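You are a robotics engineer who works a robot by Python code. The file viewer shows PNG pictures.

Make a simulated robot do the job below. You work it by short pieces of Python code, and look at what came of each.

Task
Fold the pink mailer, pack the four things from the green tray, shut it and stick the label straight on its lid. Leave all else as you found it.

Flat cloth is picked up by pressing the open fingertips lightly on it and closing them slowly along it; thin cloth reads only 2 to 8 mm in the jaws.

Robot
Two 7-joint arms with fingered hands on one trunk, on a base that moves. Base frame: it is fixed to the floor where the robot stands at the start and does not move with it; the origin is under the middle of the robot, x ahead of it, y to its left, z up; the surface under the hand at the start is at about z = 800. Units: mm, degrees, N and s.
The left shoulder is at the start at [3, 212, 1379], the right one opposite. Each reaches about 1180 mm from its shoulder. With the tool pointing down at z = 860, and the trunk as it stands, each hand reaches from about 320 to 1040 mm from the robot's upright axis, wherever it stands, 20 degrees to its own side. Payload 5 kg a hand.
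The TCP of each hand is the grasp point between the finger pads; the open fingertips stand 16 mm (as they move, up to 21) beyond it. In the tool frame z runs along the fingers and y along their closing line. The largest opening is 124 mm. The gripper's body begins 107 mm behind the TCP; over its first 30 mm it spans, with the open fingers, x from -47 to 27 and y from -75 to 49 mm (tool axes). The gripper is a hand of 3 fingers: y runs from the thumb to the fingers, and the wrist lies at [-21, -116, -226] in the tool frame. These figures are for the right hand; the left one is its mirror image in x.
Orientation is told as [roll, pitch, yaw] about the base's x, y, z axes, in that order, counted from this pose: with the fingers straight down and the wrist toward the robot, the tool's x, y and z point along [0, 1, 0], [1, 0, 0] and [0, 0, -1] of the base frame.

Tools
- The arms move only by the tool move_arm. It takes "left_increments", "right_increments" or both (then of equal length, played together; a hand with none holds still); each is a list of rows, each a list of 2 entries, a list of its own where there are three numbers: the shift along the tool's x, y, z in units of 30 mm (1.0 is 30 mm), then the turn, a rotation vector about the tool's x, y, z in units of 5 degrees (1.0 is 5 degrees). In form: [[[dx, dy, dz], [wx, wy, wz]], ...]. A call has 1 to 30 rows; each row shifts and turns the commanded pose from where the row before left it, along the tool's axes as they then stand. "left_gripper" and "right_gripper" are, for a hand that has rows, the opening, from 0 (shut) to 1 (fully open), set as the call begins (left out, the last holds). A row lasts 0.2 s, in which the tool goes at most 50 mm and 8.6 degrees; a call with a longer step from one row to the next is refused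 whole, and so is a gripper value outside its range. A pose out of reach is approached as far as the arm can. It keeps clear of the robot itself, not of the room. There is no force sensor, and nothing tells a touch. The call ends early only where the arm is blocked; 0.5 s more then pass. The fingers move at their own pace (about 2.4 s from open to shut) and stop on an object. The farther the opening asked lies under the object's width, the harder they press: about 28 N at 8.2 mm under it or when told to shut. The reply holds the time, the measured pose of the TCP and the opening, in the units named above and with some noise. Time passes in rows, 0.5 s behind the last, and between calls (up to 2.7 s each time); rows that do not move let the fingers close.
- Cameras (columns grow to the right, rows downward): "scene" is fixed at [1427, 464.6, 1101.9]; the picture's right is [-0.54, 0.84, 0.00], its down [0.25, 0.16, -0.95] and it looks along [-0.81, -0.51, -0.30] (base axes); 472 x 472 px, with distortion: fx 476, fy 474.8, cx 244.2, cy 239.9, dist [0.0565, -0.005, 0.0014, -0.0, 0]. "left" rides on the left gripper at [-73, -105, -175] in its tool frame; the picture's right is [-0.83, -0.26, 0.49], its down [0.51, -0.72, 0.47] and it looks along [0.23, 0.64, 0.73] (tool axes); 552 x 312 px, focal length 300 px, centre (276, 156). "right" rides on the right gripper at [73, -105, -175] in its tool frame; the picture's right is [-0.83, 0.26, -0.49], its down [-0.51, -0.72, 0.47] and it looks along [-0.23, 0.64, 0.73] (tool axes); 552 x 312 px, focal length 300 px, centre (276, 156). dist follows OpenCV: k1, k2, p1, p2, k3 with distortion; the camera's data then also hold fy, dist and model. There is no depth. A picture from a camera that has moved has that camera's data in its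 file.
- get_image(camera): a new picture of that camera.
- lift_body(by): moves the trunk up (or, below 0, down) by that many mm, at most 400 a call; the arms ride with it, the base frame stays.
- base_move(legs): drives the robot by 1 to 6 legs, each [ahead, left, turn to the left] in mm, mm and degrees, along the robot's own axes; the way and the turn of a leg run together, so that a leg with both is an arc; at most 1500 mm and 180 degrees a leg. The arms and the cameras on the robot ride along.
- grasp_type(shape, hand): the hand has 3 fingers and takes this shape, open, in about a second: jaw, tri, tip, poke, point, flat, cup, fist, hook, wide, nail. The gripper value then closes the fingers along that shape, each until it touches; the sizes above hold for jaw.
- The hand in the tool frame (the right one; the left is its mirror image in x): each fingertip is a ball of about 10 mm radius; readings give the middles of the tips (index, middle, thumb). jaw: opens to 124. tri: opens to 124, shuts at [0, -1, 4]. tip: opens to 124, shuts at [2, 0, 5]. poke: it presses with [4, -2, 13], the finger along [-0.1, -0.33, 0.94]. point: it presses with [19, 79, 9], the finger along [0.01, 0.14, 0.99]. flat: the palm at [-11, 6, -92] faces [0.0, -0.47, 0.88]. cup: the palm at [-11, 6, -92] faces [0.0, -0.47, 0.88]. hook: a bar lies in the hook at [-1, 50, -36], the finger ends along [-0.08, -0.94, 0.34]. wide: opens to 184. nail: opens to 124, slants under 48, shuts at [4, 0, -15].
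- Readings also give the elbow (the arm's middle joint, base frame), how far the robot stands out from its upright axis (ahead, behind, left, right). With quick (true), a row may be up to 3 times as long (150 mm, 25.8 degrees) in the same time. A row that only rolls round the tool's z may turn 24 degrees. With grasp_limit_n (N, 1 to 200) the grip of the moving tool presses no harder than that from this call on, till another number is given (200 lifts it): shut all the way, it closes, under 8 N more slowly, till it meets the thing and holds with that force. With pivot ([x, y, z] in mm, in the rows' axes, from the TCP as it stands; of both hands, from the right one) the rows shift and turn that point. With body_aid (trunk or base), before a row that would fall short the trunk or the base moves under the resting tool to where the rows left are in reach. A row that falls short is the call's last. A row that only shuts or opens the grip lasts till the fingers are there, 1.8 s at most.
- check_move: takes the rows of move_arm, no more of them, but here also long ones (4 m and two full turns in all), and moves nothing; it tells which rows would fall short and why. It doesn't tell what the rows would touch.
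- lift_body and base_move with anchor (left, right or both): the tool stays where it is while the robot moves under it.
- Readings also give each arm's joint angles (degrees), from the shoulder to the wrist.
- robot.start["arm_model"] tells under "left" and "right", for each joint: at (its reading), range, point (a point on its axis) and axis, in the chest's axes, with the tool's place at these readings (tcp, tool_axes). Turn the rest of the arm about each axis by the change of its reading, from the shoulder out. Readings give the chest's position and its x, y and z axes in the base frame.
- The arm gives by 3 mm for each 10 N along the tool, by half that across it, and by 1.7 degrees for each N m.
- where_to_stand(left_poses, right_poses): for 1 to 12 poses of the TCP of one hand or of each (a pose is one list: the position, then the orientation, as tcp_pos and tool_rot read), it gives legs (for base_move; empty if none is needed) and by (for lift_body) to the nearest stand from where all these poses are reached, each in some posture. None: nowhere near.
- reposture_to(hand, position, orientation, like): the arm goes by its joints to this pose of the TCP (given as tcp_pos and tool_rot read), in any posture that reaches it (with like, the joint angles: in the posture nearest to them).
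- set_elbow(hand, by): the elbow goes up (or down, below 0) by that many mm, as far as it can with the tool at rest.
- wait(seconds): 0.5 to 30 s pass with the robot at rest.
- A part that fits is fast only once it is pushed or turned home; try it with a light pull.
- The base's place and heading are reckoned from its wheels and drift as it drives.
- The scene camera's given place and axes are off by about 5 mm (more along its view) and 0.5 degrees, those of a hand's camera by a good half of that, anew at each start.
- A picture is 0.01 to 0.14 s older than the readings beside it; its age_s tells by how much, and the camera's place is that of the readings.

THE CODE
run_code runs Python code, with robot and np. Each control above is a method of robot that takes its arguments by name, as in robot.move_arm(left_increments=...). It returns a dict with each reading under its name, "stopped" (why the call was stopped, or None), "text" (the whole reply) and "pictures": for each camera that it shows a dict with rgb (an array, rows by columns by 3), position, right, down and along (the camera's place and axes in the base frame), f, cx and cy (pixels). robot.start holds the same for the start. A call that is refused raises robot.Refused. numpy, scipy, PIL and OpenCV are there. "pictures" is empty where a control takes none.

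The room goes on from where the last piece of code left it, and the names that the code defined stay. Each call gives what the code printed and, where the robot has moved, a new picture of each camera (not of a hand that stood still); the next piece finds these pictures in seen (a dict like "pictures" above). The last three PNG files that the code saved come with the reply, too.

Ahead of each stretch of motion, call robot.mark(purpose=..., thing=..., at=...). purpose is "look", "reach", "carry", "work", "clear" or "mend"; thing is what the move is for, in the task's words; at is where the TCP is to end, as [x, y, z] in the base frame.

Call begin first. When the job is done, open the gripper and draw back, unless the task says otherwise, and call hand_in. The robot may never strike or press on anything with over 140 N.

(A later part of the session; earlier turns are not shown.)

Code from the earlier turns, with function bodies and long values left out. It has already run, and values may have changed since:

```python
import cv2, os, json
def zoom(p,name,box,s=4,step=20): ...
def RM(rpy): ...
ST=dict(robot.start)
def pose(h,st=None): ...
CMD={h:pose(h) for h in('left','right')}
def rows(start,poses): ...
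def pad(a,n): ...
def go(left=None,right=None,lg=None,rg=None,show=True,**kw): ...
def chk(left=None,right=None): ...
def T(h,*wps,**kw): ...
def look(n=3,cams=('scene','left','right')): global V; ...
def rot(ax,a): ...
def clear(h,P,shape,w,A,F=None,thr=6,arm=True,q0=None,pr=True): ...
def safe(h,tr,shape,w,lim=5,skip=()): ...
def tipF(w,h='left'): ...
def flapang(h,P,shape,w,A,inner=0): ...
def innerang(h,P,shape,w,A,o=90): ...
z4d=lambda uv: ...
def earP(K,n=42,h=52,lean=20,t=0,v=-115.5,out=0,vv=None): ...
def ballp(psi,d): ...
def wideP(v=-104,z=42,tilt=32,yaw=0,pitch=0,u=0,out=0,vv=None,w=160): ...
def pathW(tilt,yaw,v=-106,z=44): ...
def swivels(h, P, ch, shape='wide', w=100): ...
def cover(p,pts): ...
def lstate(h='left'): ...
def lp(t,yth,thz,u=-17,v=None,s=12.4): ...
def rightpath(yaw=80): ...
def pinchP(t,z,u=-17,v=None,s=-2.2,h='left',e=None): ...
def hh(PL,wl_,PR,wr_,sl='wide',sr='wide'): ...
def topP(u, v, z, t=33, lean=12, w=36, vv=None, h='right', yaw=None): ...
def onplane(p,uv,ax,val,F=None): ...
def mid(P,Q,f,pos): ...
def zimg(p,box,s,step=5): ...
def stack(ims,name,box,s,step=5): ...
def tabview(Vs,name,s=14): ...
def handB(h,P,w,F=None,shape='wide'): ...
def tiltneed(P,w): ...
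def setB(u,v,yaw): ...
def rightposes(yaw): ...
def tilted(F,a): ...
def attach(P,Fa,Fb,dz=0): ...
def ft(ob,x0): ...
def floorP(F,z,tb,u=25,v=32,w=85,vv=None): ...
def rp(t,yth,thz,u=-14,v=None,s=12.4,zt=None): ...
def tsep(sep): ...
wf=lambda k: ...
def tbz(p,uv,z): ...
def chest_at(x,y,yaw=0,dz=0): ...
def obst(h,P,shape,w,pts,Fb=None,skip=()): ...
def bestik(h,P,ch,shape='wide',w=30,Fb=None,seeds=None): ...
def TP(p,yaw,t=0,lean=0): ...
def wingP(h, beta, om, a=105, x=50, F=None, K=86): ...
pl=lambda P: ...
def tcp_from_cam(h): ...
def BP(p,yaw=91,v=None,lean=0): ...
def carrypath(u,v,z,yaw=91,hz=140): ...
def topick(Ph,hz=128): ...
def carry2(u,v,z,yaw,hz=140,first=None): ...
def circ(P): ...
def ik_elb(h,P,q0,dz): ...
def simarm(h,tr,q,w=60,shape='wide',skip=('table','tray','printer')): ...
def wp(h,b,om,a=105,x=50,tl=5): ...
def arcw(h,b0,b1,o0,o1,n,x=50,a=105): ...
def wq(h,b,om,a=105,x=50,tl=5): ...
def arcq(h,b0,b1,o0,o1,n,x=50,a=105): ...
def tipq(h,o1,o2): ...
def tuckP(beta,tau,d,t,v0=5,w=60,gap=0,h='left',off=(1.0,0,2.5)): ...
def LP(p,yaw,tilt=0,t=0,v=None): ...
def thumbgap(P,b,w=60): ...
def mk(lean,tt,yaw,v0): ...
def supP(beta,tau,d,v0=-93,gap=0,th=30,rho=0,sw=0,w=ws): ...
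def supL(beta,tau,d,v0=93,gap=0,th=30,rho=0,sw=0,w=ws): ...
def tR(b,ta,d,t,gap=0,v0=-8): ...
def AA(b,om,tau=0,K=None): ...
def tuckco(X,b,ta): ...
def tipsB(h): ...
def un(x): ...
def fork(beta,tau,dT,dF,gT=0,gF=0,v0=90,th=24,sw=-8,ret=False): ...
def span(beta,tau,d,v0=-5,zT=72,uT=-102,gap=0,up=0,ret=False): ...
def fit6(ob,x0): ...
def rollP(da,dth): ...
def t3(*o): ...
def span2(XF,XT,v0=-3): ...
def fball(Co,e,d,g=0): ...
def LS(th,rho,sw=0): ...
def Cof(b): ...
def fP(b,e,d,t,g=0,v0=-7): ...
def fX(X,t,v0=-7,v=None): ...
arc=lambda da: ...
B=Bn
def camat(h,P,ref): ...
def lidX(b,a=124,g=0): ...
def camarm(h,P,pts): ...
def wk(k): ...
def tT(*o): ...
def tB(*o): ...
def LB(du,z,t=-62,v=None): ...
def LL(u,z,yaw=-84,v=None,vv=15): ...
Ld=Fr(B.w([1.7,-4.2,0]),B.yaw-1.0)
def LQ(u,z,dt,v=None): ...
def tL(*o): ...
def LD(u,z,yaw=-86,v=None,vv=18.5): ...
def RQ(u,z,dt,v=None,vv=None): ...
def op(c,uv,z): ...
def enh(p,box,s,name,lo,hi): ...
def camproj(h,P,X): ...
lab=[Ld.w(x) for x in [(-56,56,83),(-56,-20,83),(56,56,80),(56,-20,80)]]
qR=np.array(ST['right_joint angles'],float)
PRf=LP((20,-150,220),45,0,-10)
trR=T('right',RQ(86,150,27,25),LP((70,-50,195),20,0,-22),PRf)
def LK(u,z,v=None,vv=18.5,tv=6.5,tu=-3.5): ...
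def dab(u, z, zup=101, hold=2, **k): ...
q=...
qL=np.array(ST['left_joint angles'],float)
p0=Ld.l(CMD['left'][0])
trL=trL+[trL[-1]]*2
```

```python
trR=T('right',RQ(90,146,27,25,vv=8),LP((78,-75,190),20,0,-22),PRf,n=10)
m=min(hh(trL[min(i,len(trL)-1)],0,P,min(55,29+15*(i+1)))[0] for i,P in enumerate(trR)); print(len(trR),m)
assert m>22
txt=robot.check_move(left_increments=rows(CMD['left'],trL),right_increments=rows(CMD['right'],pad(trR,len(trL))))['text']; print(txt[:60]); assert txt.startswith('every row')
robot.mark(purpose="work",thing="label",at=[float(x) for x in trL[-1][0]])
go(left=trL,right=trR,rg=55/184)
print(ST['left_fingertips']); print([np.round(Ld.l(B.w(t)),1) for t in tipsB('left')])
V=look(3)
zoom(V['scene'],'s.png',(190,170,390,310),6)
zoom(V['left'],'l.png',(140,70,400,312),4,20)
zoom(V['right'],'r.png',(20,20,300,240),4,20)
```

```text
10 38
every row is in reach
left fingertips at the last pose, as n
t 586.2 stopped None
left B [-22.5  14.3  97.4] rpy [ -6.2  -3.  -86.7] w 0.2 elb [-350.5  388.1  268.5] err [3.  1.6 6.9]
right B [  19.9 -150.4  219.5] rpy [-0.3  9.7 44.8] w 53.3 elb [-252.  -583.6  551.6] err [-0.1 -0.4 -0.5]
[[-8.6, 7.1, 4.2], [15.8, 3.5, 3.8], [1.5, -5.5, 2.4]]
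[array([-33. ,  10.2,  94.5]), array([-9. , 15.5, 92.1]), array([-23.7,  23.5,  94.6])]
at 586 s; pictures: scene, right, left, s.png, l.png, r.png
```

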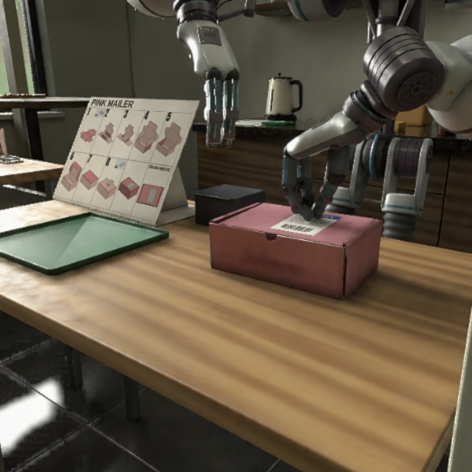

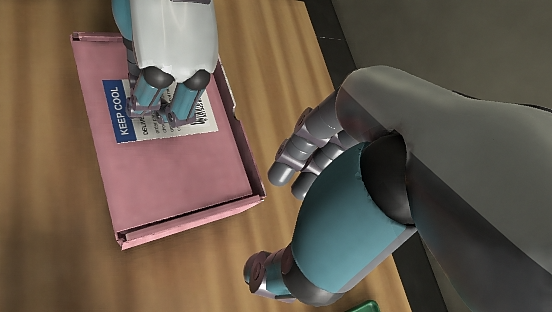

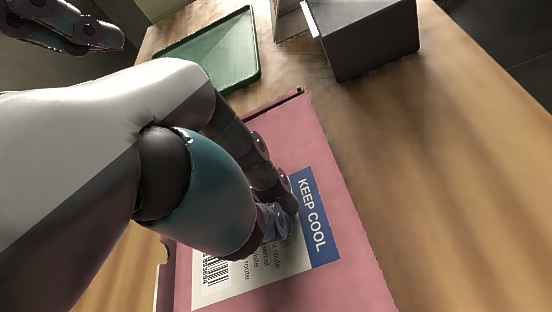

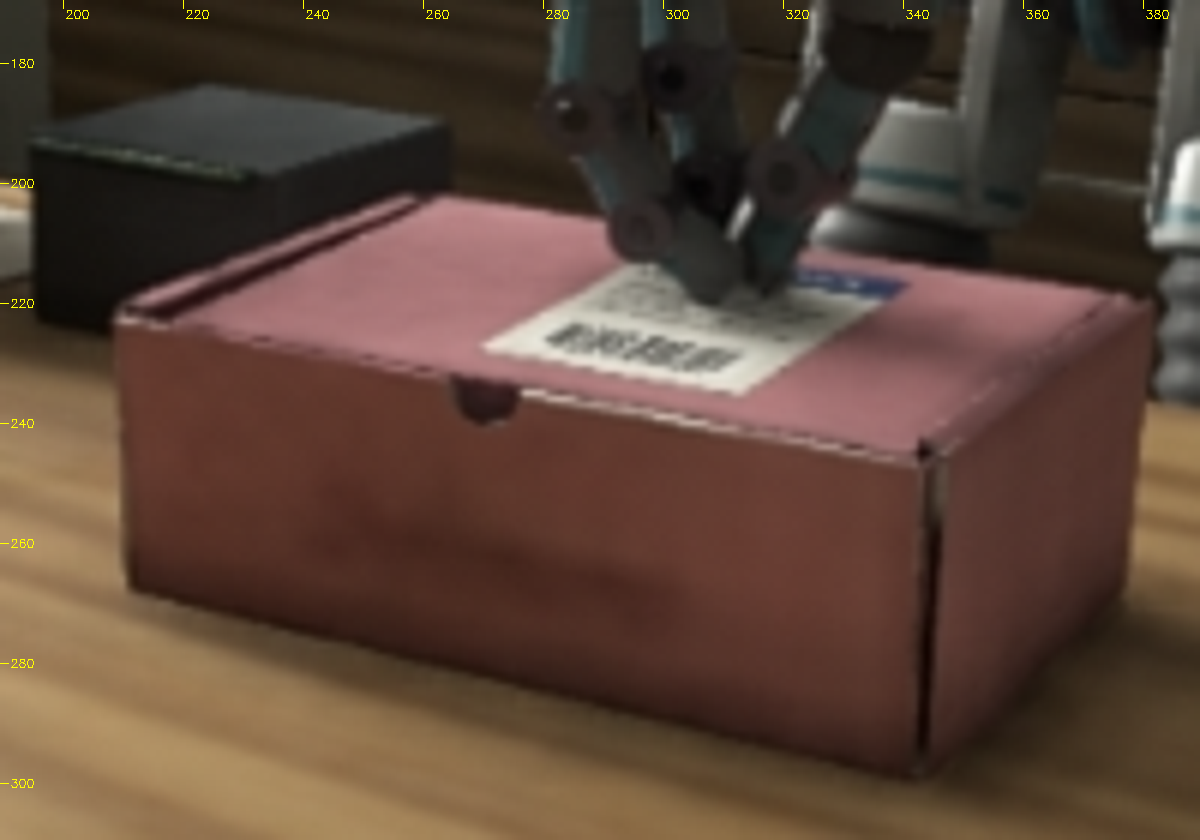

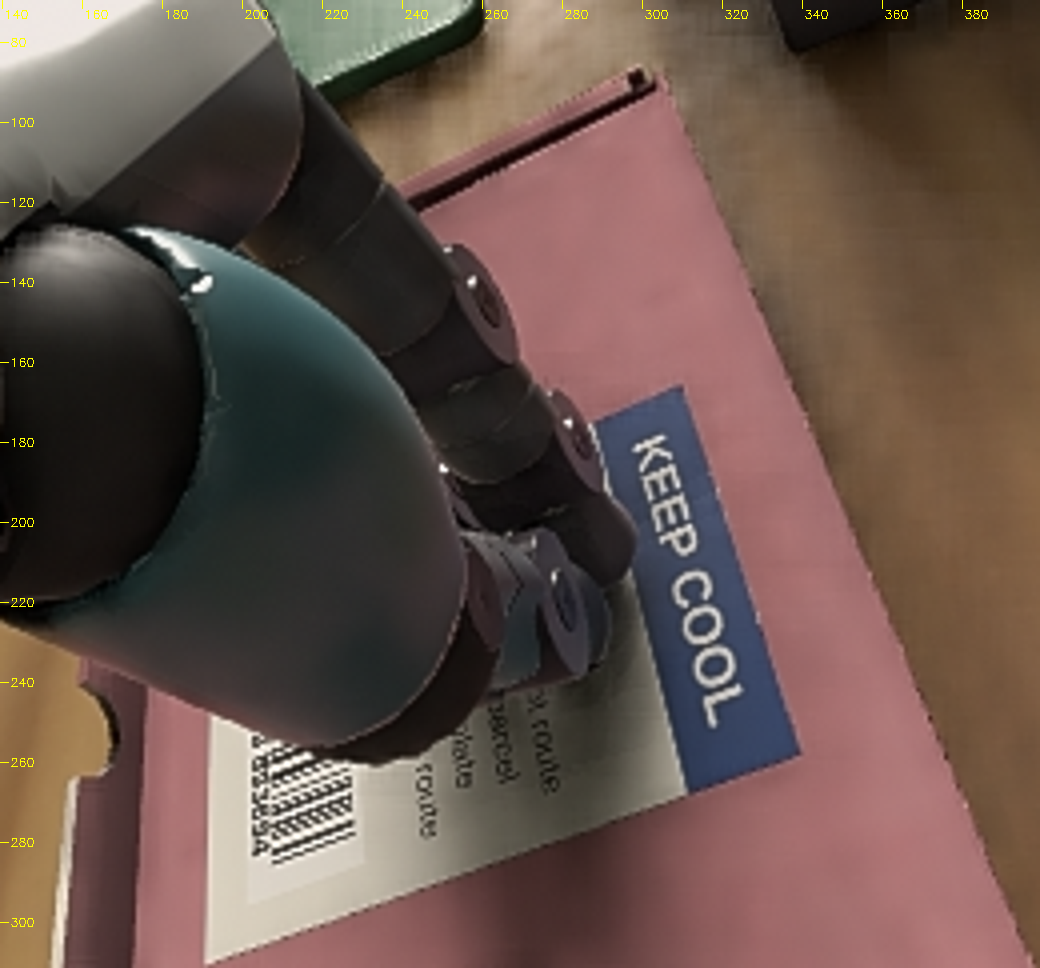

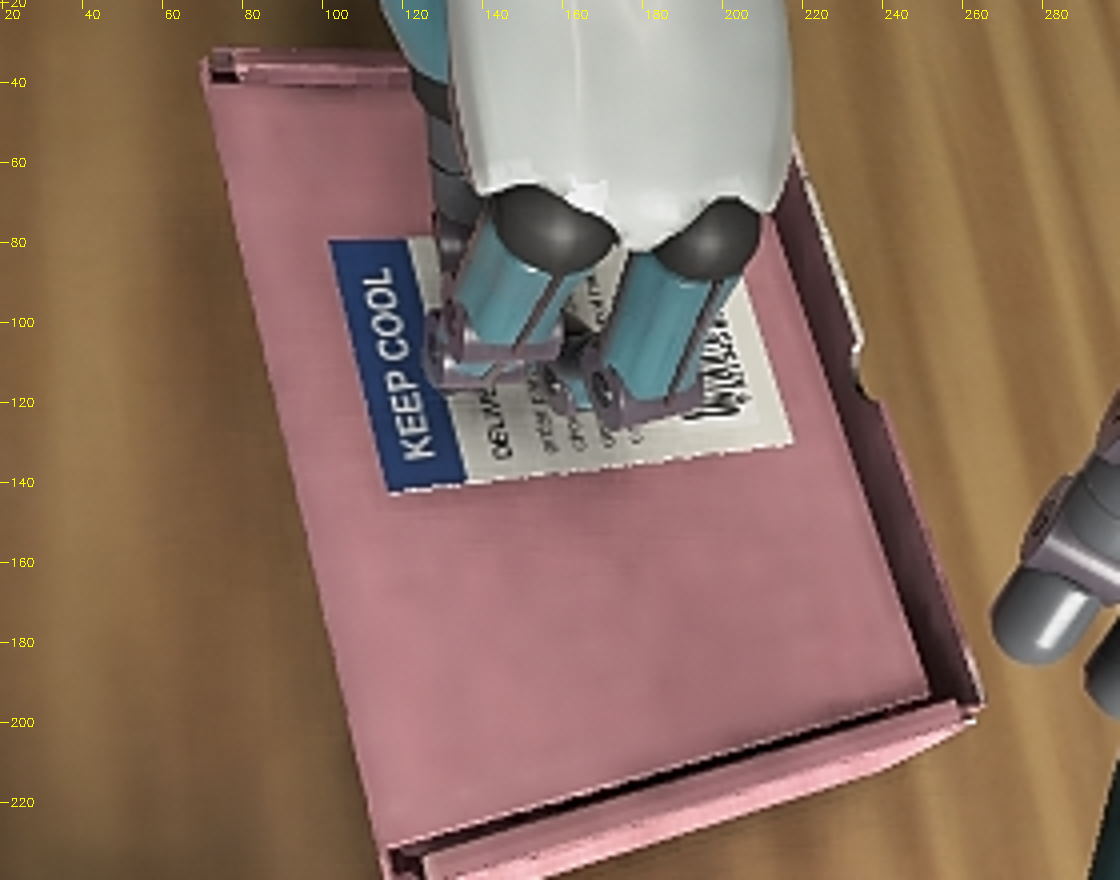

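```python
def dab(u,z,zup=101,hold=2,n=6,**k):
    p0=Ld.l(CMD['left'][0]); u0=p0[0]+1.5
    k=dict(dict(tv=5,tu=-4.5),**k)
    up=(Ld.w([p0[0],p0[1],zup-2]),CMD['left'][1])
    a=LK(u0+(u-u0)*.35,zup+3,**k); b=LK(u0+(u-u0)*.85,zup+2,**k); ov=LK(u,zup-2,**k); dn=LK(u,(zup-2+z)/2-1,**k); e=LK(u,z,**k)
    return [up,a[:2],b[:2],ov[:2],dn[:2],e[:2]]+[e[:2]]*hold
tr=dab(5,90.5,hold=1)
robot.mark(purpose="work",thing="label",at=[float(x) for x in tr[-1][0]])
go(left=tr)
print(ST['left_fingertips']); print([np.round(Ld.l(B.w(t)),1) for t in tipsB('left')])
V=look(3)
zoom(V['scene'],'s.png',(190,170,390,310),6)
zoom(V['right'],'r.png',(20,20,300,240),4,20)
```

```text
t 588.1 stopped None
left B [ 9.6 13.7 97.6] rpy [ -4.9  -4.  -86.5] w 0.2 elb [-334.4  372.4  273.3] err [4.1 1.5 7.1]
right B [  20.3 -150.3  218. ] rpy [-0.3  9.7 44.8] w 53.3 elb [-250.2 -585.9  549.9] err [ 0.3 -0.3 -2. ]
[[-9.0, 6.9, 5.1], [16.0, 4.5, 4.3], [1.5, -5.5, 2.4]]
[array([-1.2, 10.1, 93.8]), array([23.5, 14.4, 92.3]), array([ 8.4, 23.4, 94.7])]
at 588 s; pictures: scene, left, s.png, r.png
```

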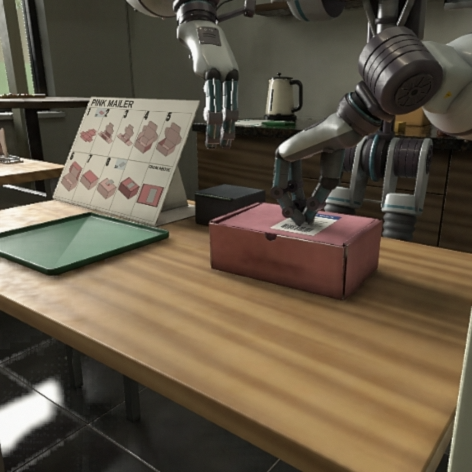

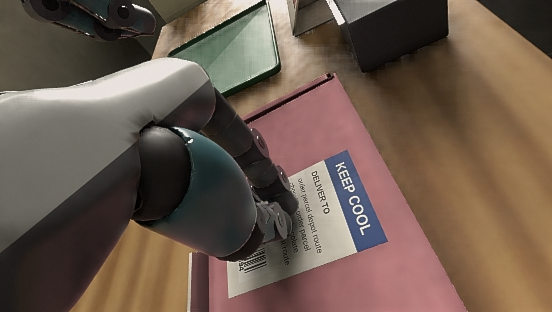

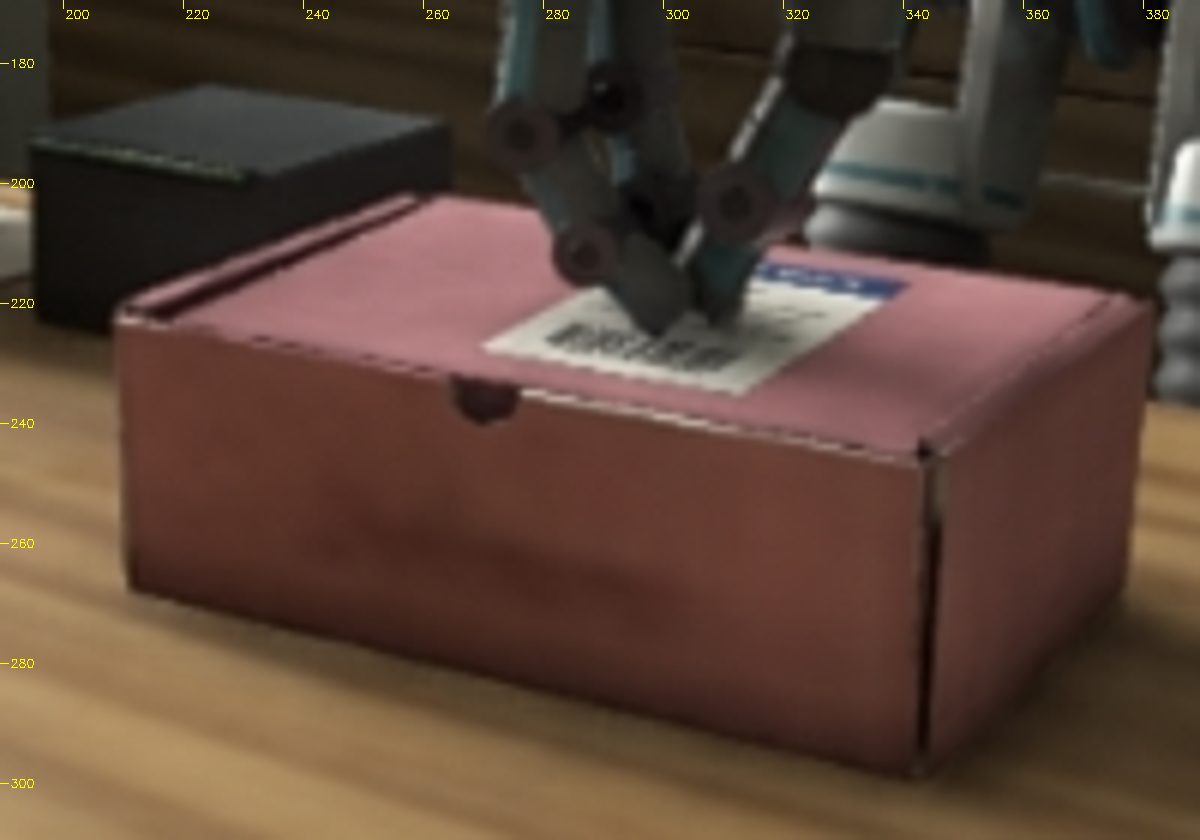

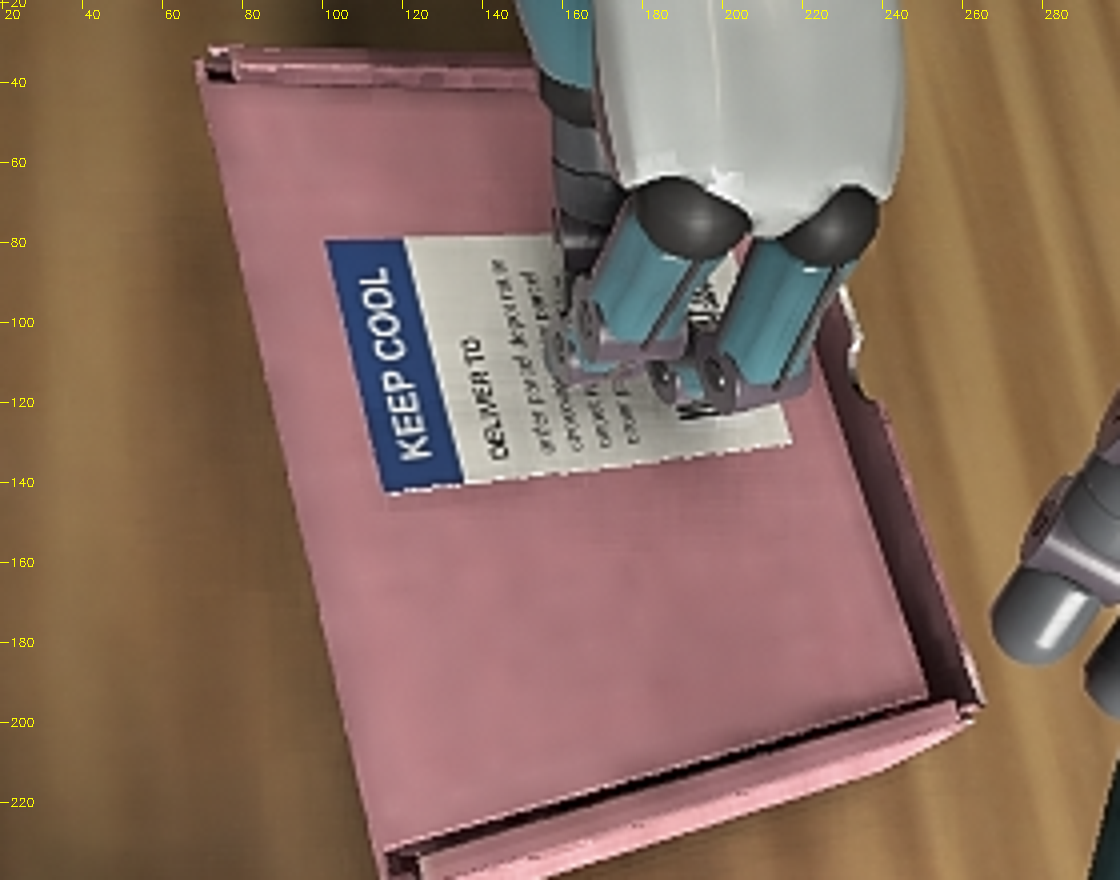

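```python
tr=dab(31,91.2,hold=1,tv=3,tu=-5)
robot.mark(purpose="work",thing="label",at=[float(x) for x in tr[-1][0]])
go(left=tr)
print(ST['left_fingertips']); print([np.round(Ld.l(B.w(t)),1) for t in tipsB('left')])
V=look(4)
zoom(V['scene'],'s.png',(190,170,390,310),6)
zoom(V['right'],'r.png',(20,20,300,240),4,20)
zoom(V['left'],'l.png',(200,110,470,312),4.4,20)
```

```text
t 589.8 stopped None
left B [34.7 14.2 96.3] rpy [ -2.9  -4.5 -86.6] w 0.2 elb [-322.6  365.2  277.2] err [3.2 2.4 5.1]
right B [  20.3 -150.6  217.9] rpy [-0.3  9.7 44.8] w 53.3 elb [-253.8 -584.7  551. ] err [ 0.3 -0.6 -2.1]
[[-9.0, 6.9, 5.1], [15.4, 5.0, 4.7], [2.8, -5.0, 3.6]]
[array([24. , 11.1, 92.2]), array([48.2, 14.7, 91.2]), array([34.9, 23.9, 92.2])]
at 596 s; pictures: scene, left, s.png, r.png, l.png
```

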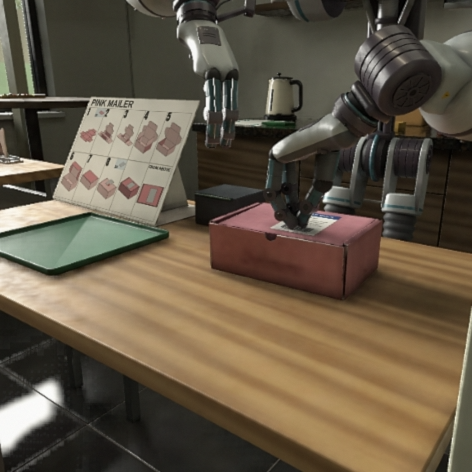

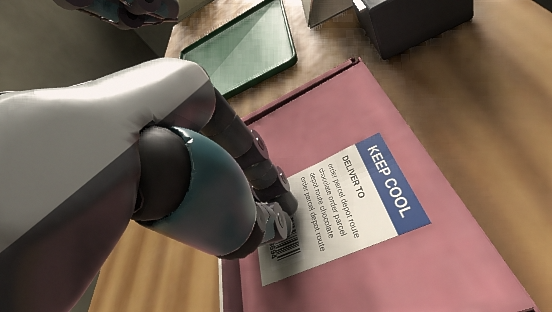

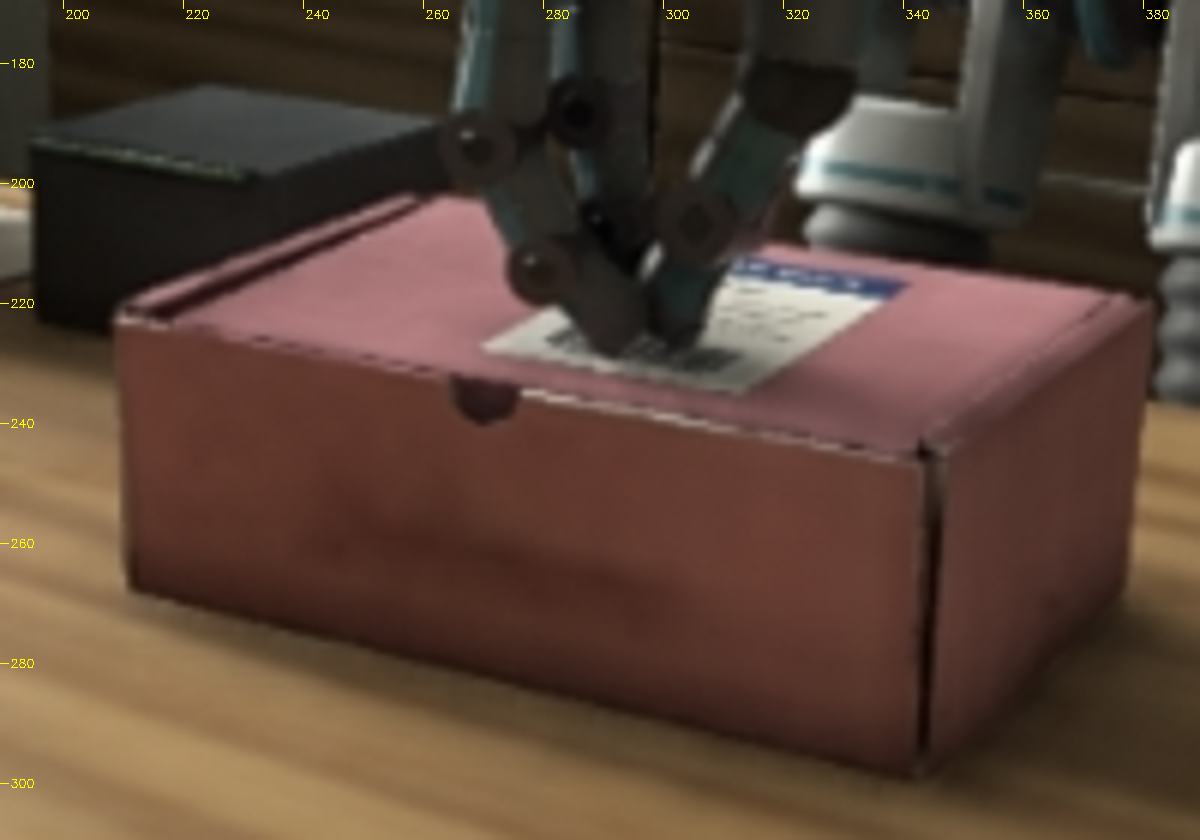

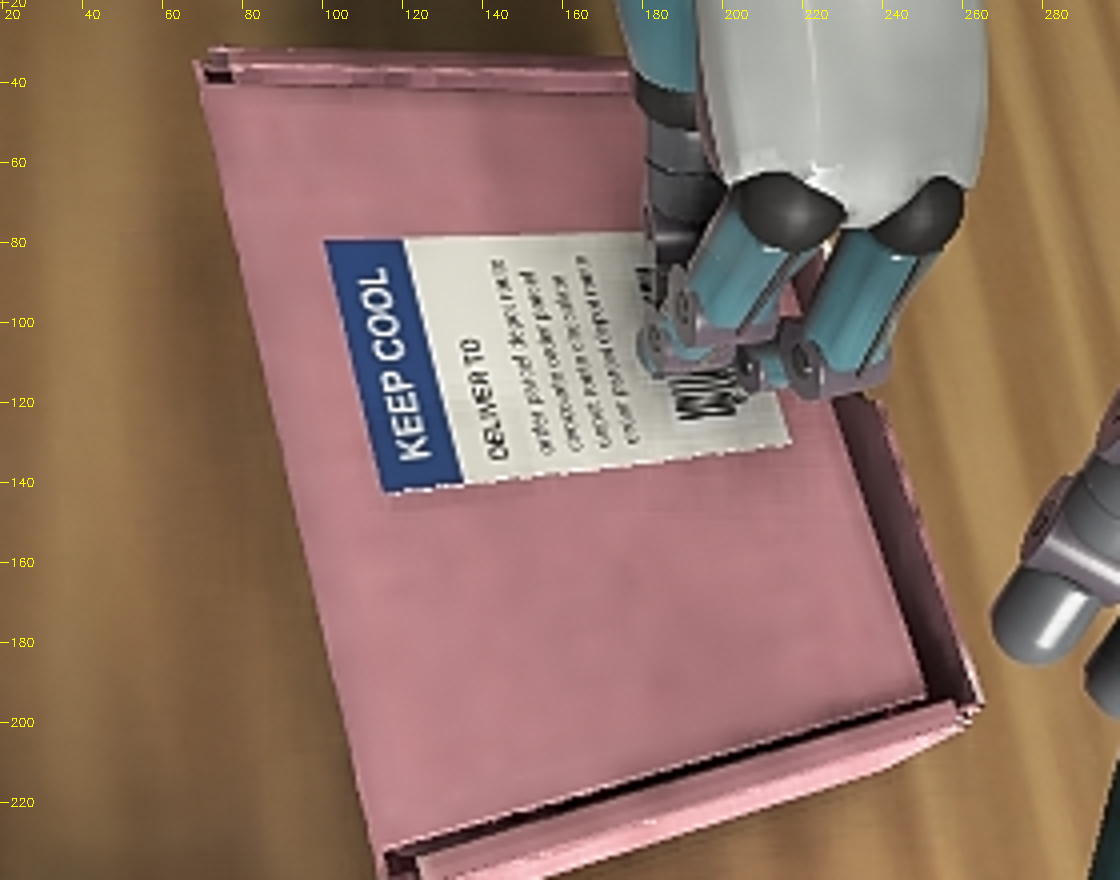

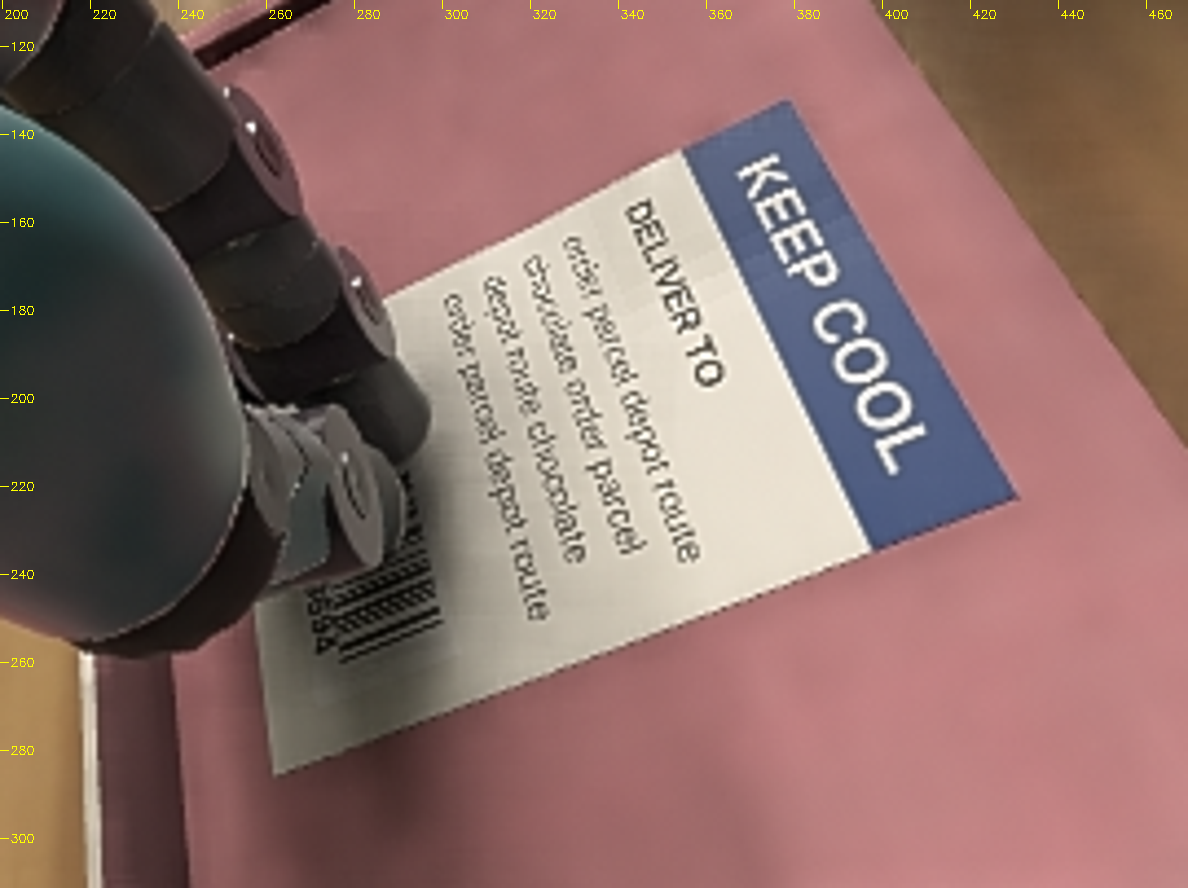

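```python
p0=Ld.l(CMD['left'][0]); K=dict(tv=3,tu=-2.5)
lift=[(Ld.w([p0[0],p0[1],98]),CMD['left'][1]),LK(29,104,**K)[:2]]
robot.mark(purpose="work",thing="label",at=[float(x) for x in LK(20,91.3,**K)[0]])
go(left=lift,show=False)
tr=[LK(u,z,**K)[:2] for u,z in[(26,105),(22,104),(20,101),(20,97),(20,93.5),(20,91.3),(20,91.3)]]
go(left=tr,lg=34/184)
print(ST['left_fingertips']); print([np.round(Ld.l(B.w(t)),1) for t in tipsB('left')])
V=look(3)
zoom(V['scene'],'s.png',(190,170,390,310),6)
zoom(V['right'],'r.png',(20,20,300,240),4,20)
```

```text
t 599.8 stopped None
left B [23.  14.7 96.9] rpy [ -2.8  -1.6 -86.6] w 34.1 elb [-327.1  372.5  277.5] err [2.5 2.8 5.6]
right B [  20.1 -150.4  217.6] rpy [-0.3  9.7 44.8] w 53.3 elb [-252.2 -584.2  551. ] err [ 0.1 -0.4 -2.4]
[[-8.7, 26.0, 5.1], [15.2, 26.8, 5.0], [0.9, -27.5, 2.5]]
[array([14.1, -7.4, 93. ]), array([37.9, -6.4, 91.9]), array([19.7, 46.7, 93.6])]
at 600 s; pictures: scene, left, s.png, r.png
```

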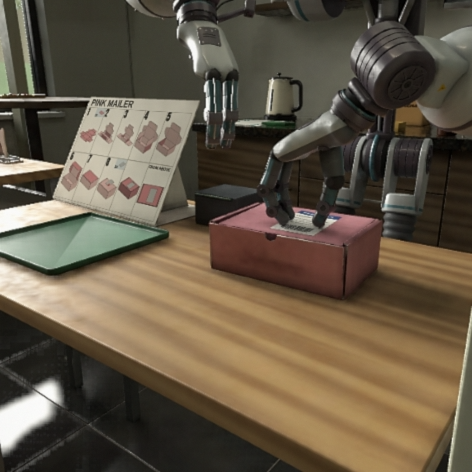

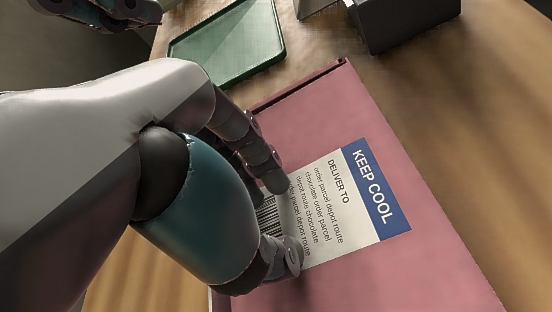

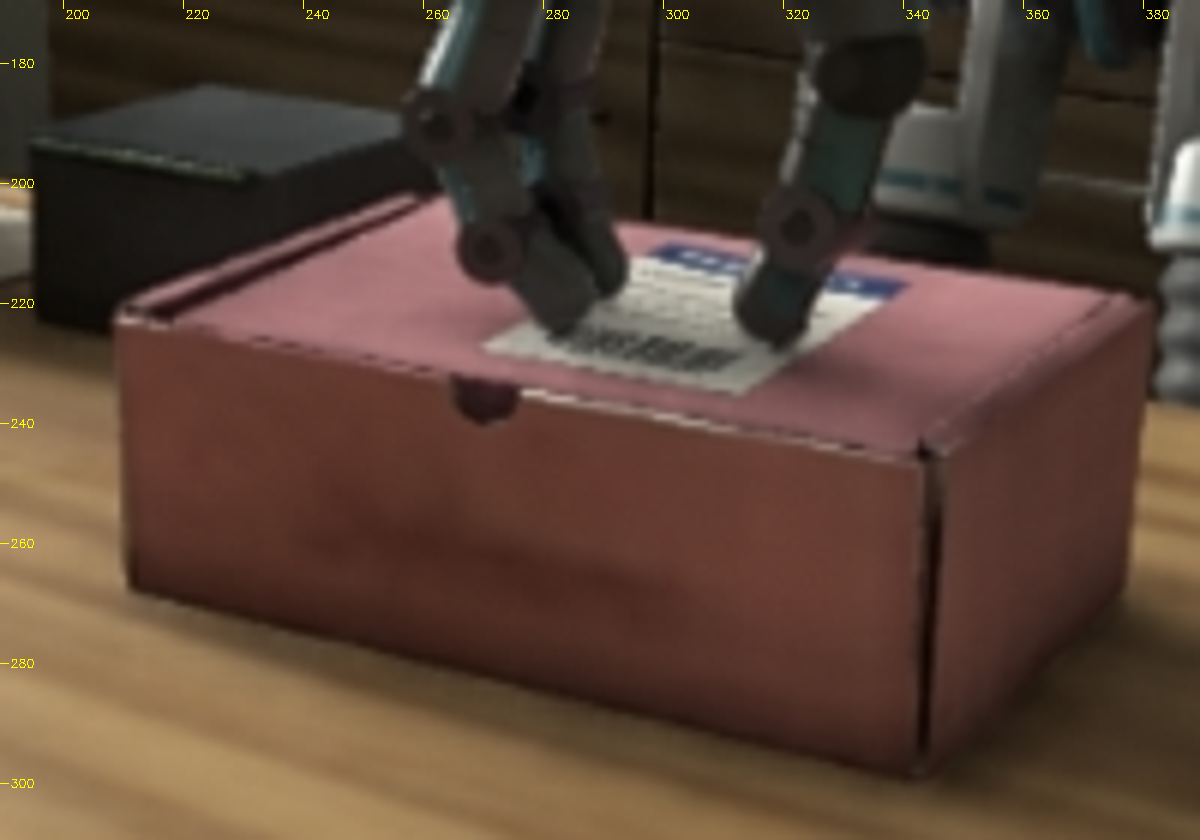

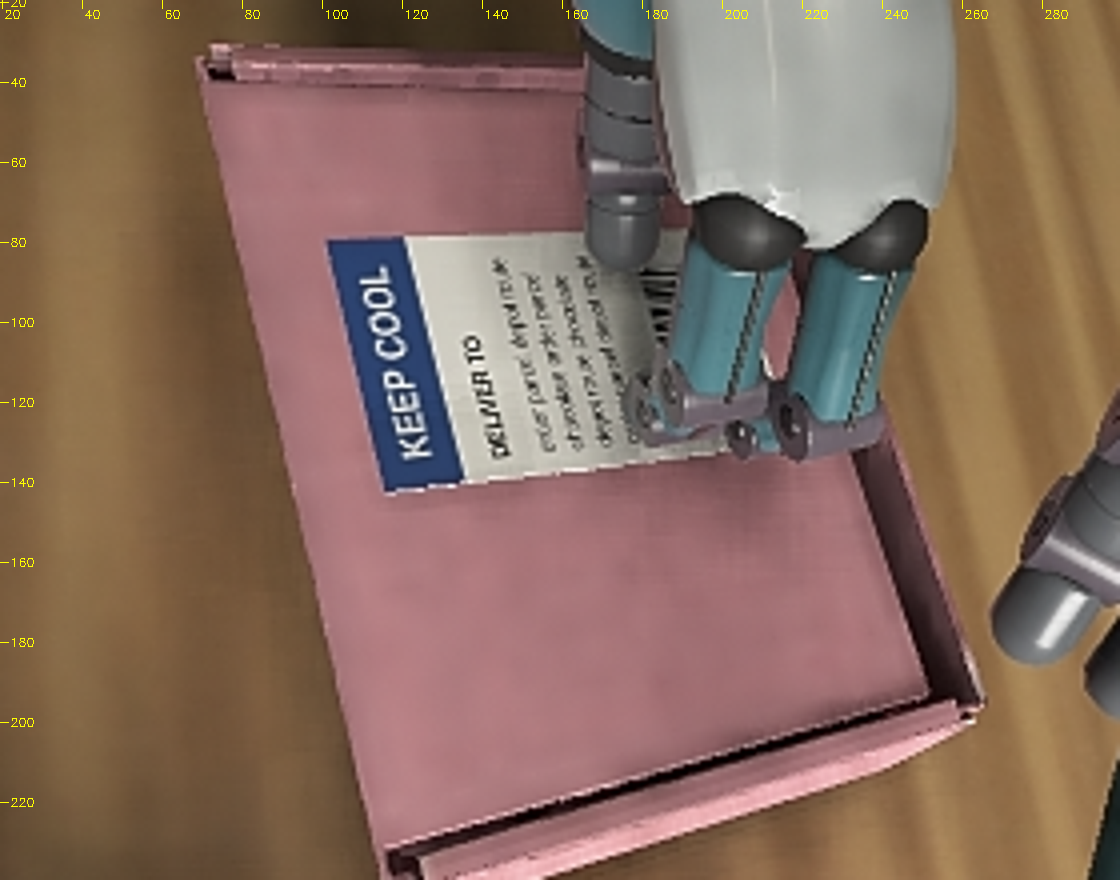

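```python
K=dict(tv=1.5,tu=-3.7)
tr=dab(-11,91.3,hold=1,**K)
c0=CMD['left']; CMD['left']=tr[-1]; tr2=dab(-37,92,hold=1,**K); CMD['left']=c0
robot.mark(purpose="work",thing="label",at=[float(x) for x in tr2[-1][0]])
go(left=tr+tr2)
print(ST['left_fingertips']); print([np.round(Ld.l(B.w(t)),1) for t in tipsB('left')])
V=look(3)
zoom(V['scene'],'s.png',(190,170,390,310),6)
zoom(V['right'],'r.png',(20,20,300,240),4,20)
```

```text
t 602.9 stopped None
left B [-32.8  15.7  99.4] rpy [ -1.3  -3.  -86.7] w 34.7 elb [-370.6  404.8  266.4] err [3.7 2.8 7.4]
right B [  19.1 -150.8  217.5] rpy [-0.3  9.7 44.7] w 53.3 elb [-252.2 -584.2  551. ] err [-0.9 -0.8 -2.5]
[[-8.7, 26.0, 5.1], [15.2, 26.8, 5.0], [0.9, -27.5, 2.5]]
[array([-41.7,  -7.5,  95.9]), array([-17.8,  -6.5,  95.5]), array([-36. ,  46.6,  95.4])]
at 603 s; pictures: scene, left, s.png, r.png
```

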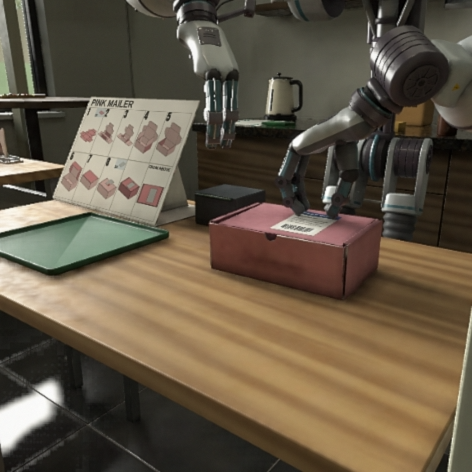

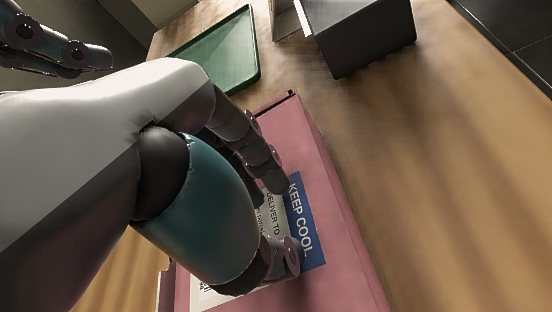

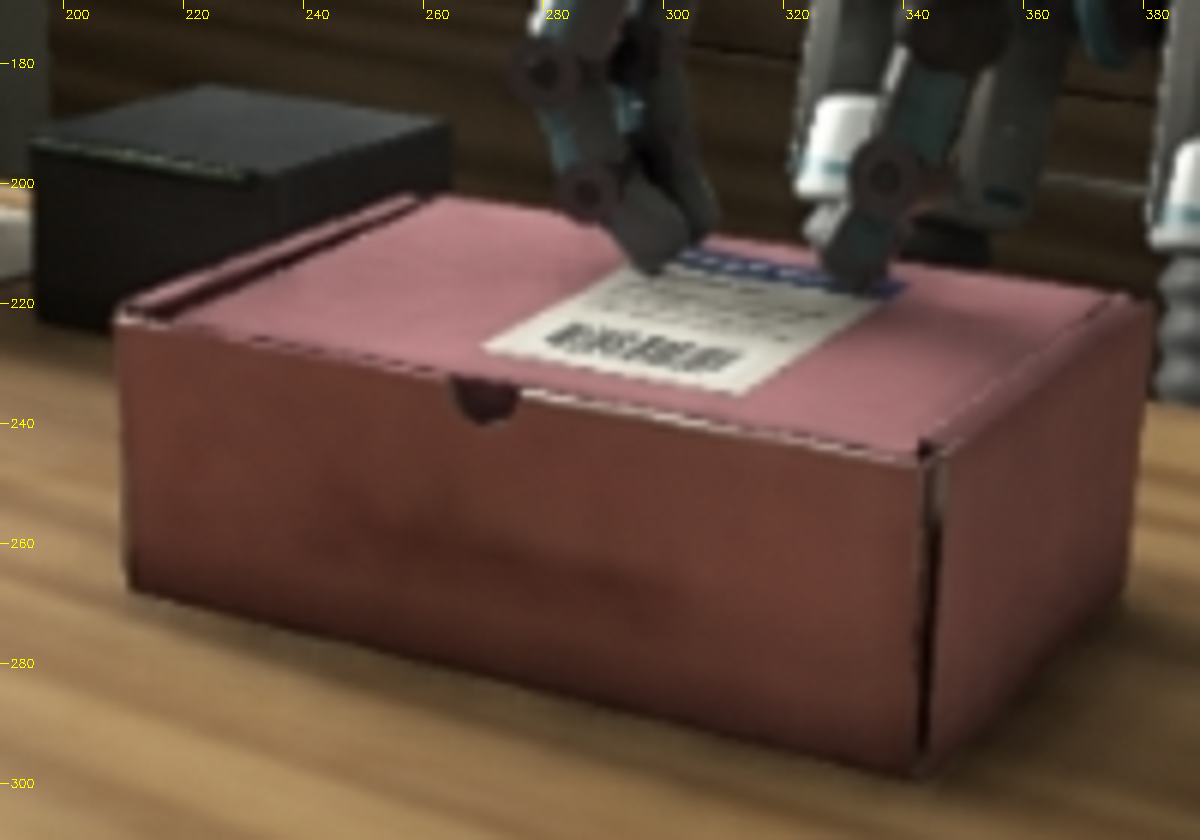

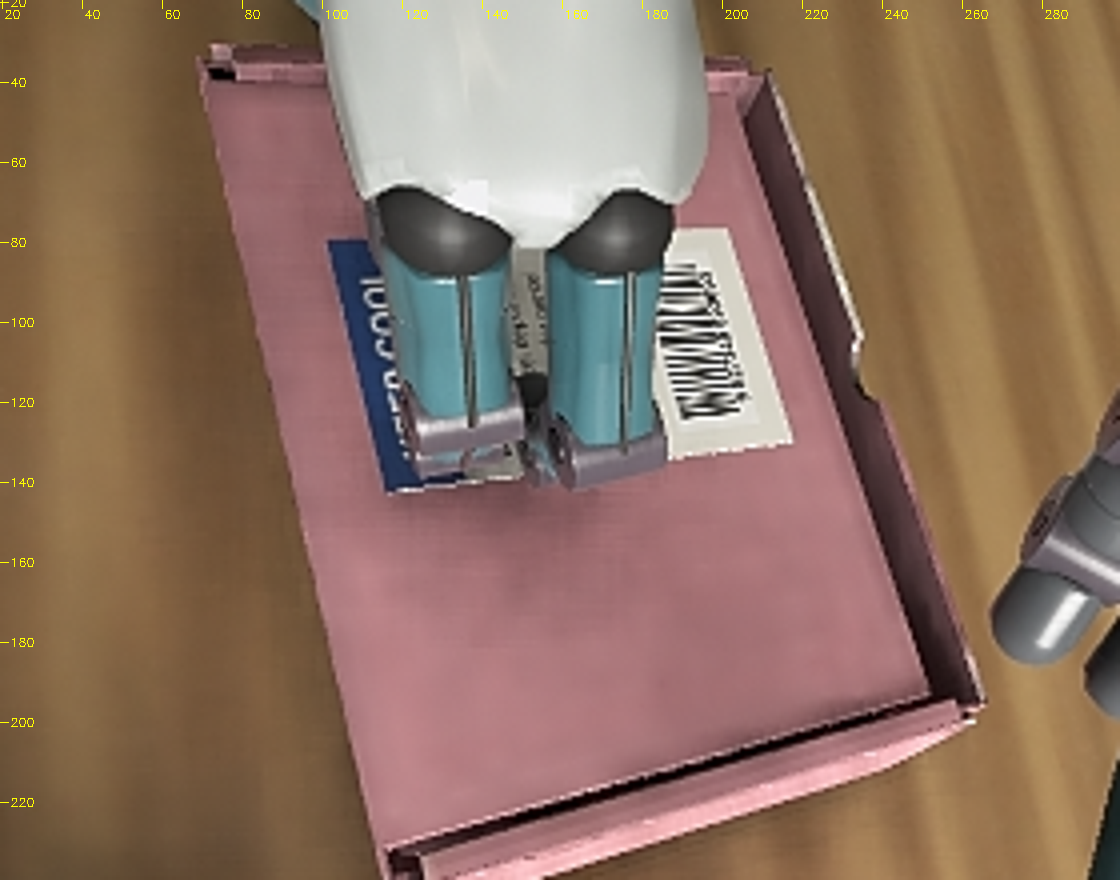

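```python
V0=look(6,('right','scene'))
V0={k:dict(v) for k,v in V0.items()}
tr=[LK(-37,93.6,**K)[:2],LK(-37.5,94.6,**K)[:2],LK(-39.5,94.7,**K)[:2],LK(-41.5,94.8,**K)[:2],LK(-43,94.8,**K)[:2]]
robot.mark(purpose="work",thing="label",at=[float(x) for x in tr[-1][0]])
go(left=tr)
V=look(6)
def shift(a,b,box):
    x0,y0,x1,y1=box
    A=cv2.cvtColor(np.ascontiguousarray(a['rgb'][y0:y1,x0:x1]).astype(np.uint8),cv2.COLOR_RGB2GRAY).astype(np.float32)
    Bm=cv2.cvtColor(np.ascontiguousarray(b['rgb'][y0:y1,x0:x1]).astype(np.uint8),cv2.COLOR_RGB2GRAY).astype(np.float32)
    best=None
    for dx in(-4,-2,0,2):
        W=np.array([[1,0,dx],[0,1,0]],np.float32)
        try:
            cc,W=cv2.findTransformECC(A,Bm,W,cv2.MOTION_TRANSLATION,(3,200,1e-6),None,3)
            if best is None or cc>best[0]: best=(round(cc,3),np.round(W[:,2],2))
        except Exception as e: pass
    return best
for nm,bx in[('label front-right corner',(200,115,226,140)),('label front-left',(196,70,208,90)),('lid front-right corner',(235,180,262,210)),('rear right corner',(105,220,140,248)),('rear left',(60,25,90,55))]:
    print(nm,shift(V0['right'],V['right'],bx))
zoom(V['right'],'r.png',(20,20,300,260),4,20)
zoom(V['scene'],'s.png',(190,170,390,310),6)
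```

```text
t 604.4 stopped None
left B [-38.3  15.6 100.7] rpy [ -1.1  -3.2 -86.9] w 33.4 elb [-370.6  409.2  267.1] err [4.2 2.6 5.9]
right B [  21.1 -150.4  218.6] rpy [-0.3  9.7 44.8] w 53.3 elb [-252.2 -584.2  551. ] err [ 1.1 -0.4 -1.4]
label front-right corner (0.918, array([-0.6,  0.4], dtype=float32))
label front-left (0.891, array([-0.9,  0.4], dtype=float32))
lid front-right corner (0.97, array([-0.9,  0.4], dtype=float32))
rear right corner (0.976, array([-1. ,  0.3], dtype=float32))
rear left (0.852, array([-0.9,  0.3], dtype=float32))
at 604 s; pictures: scene, left, r.png, s.png
```

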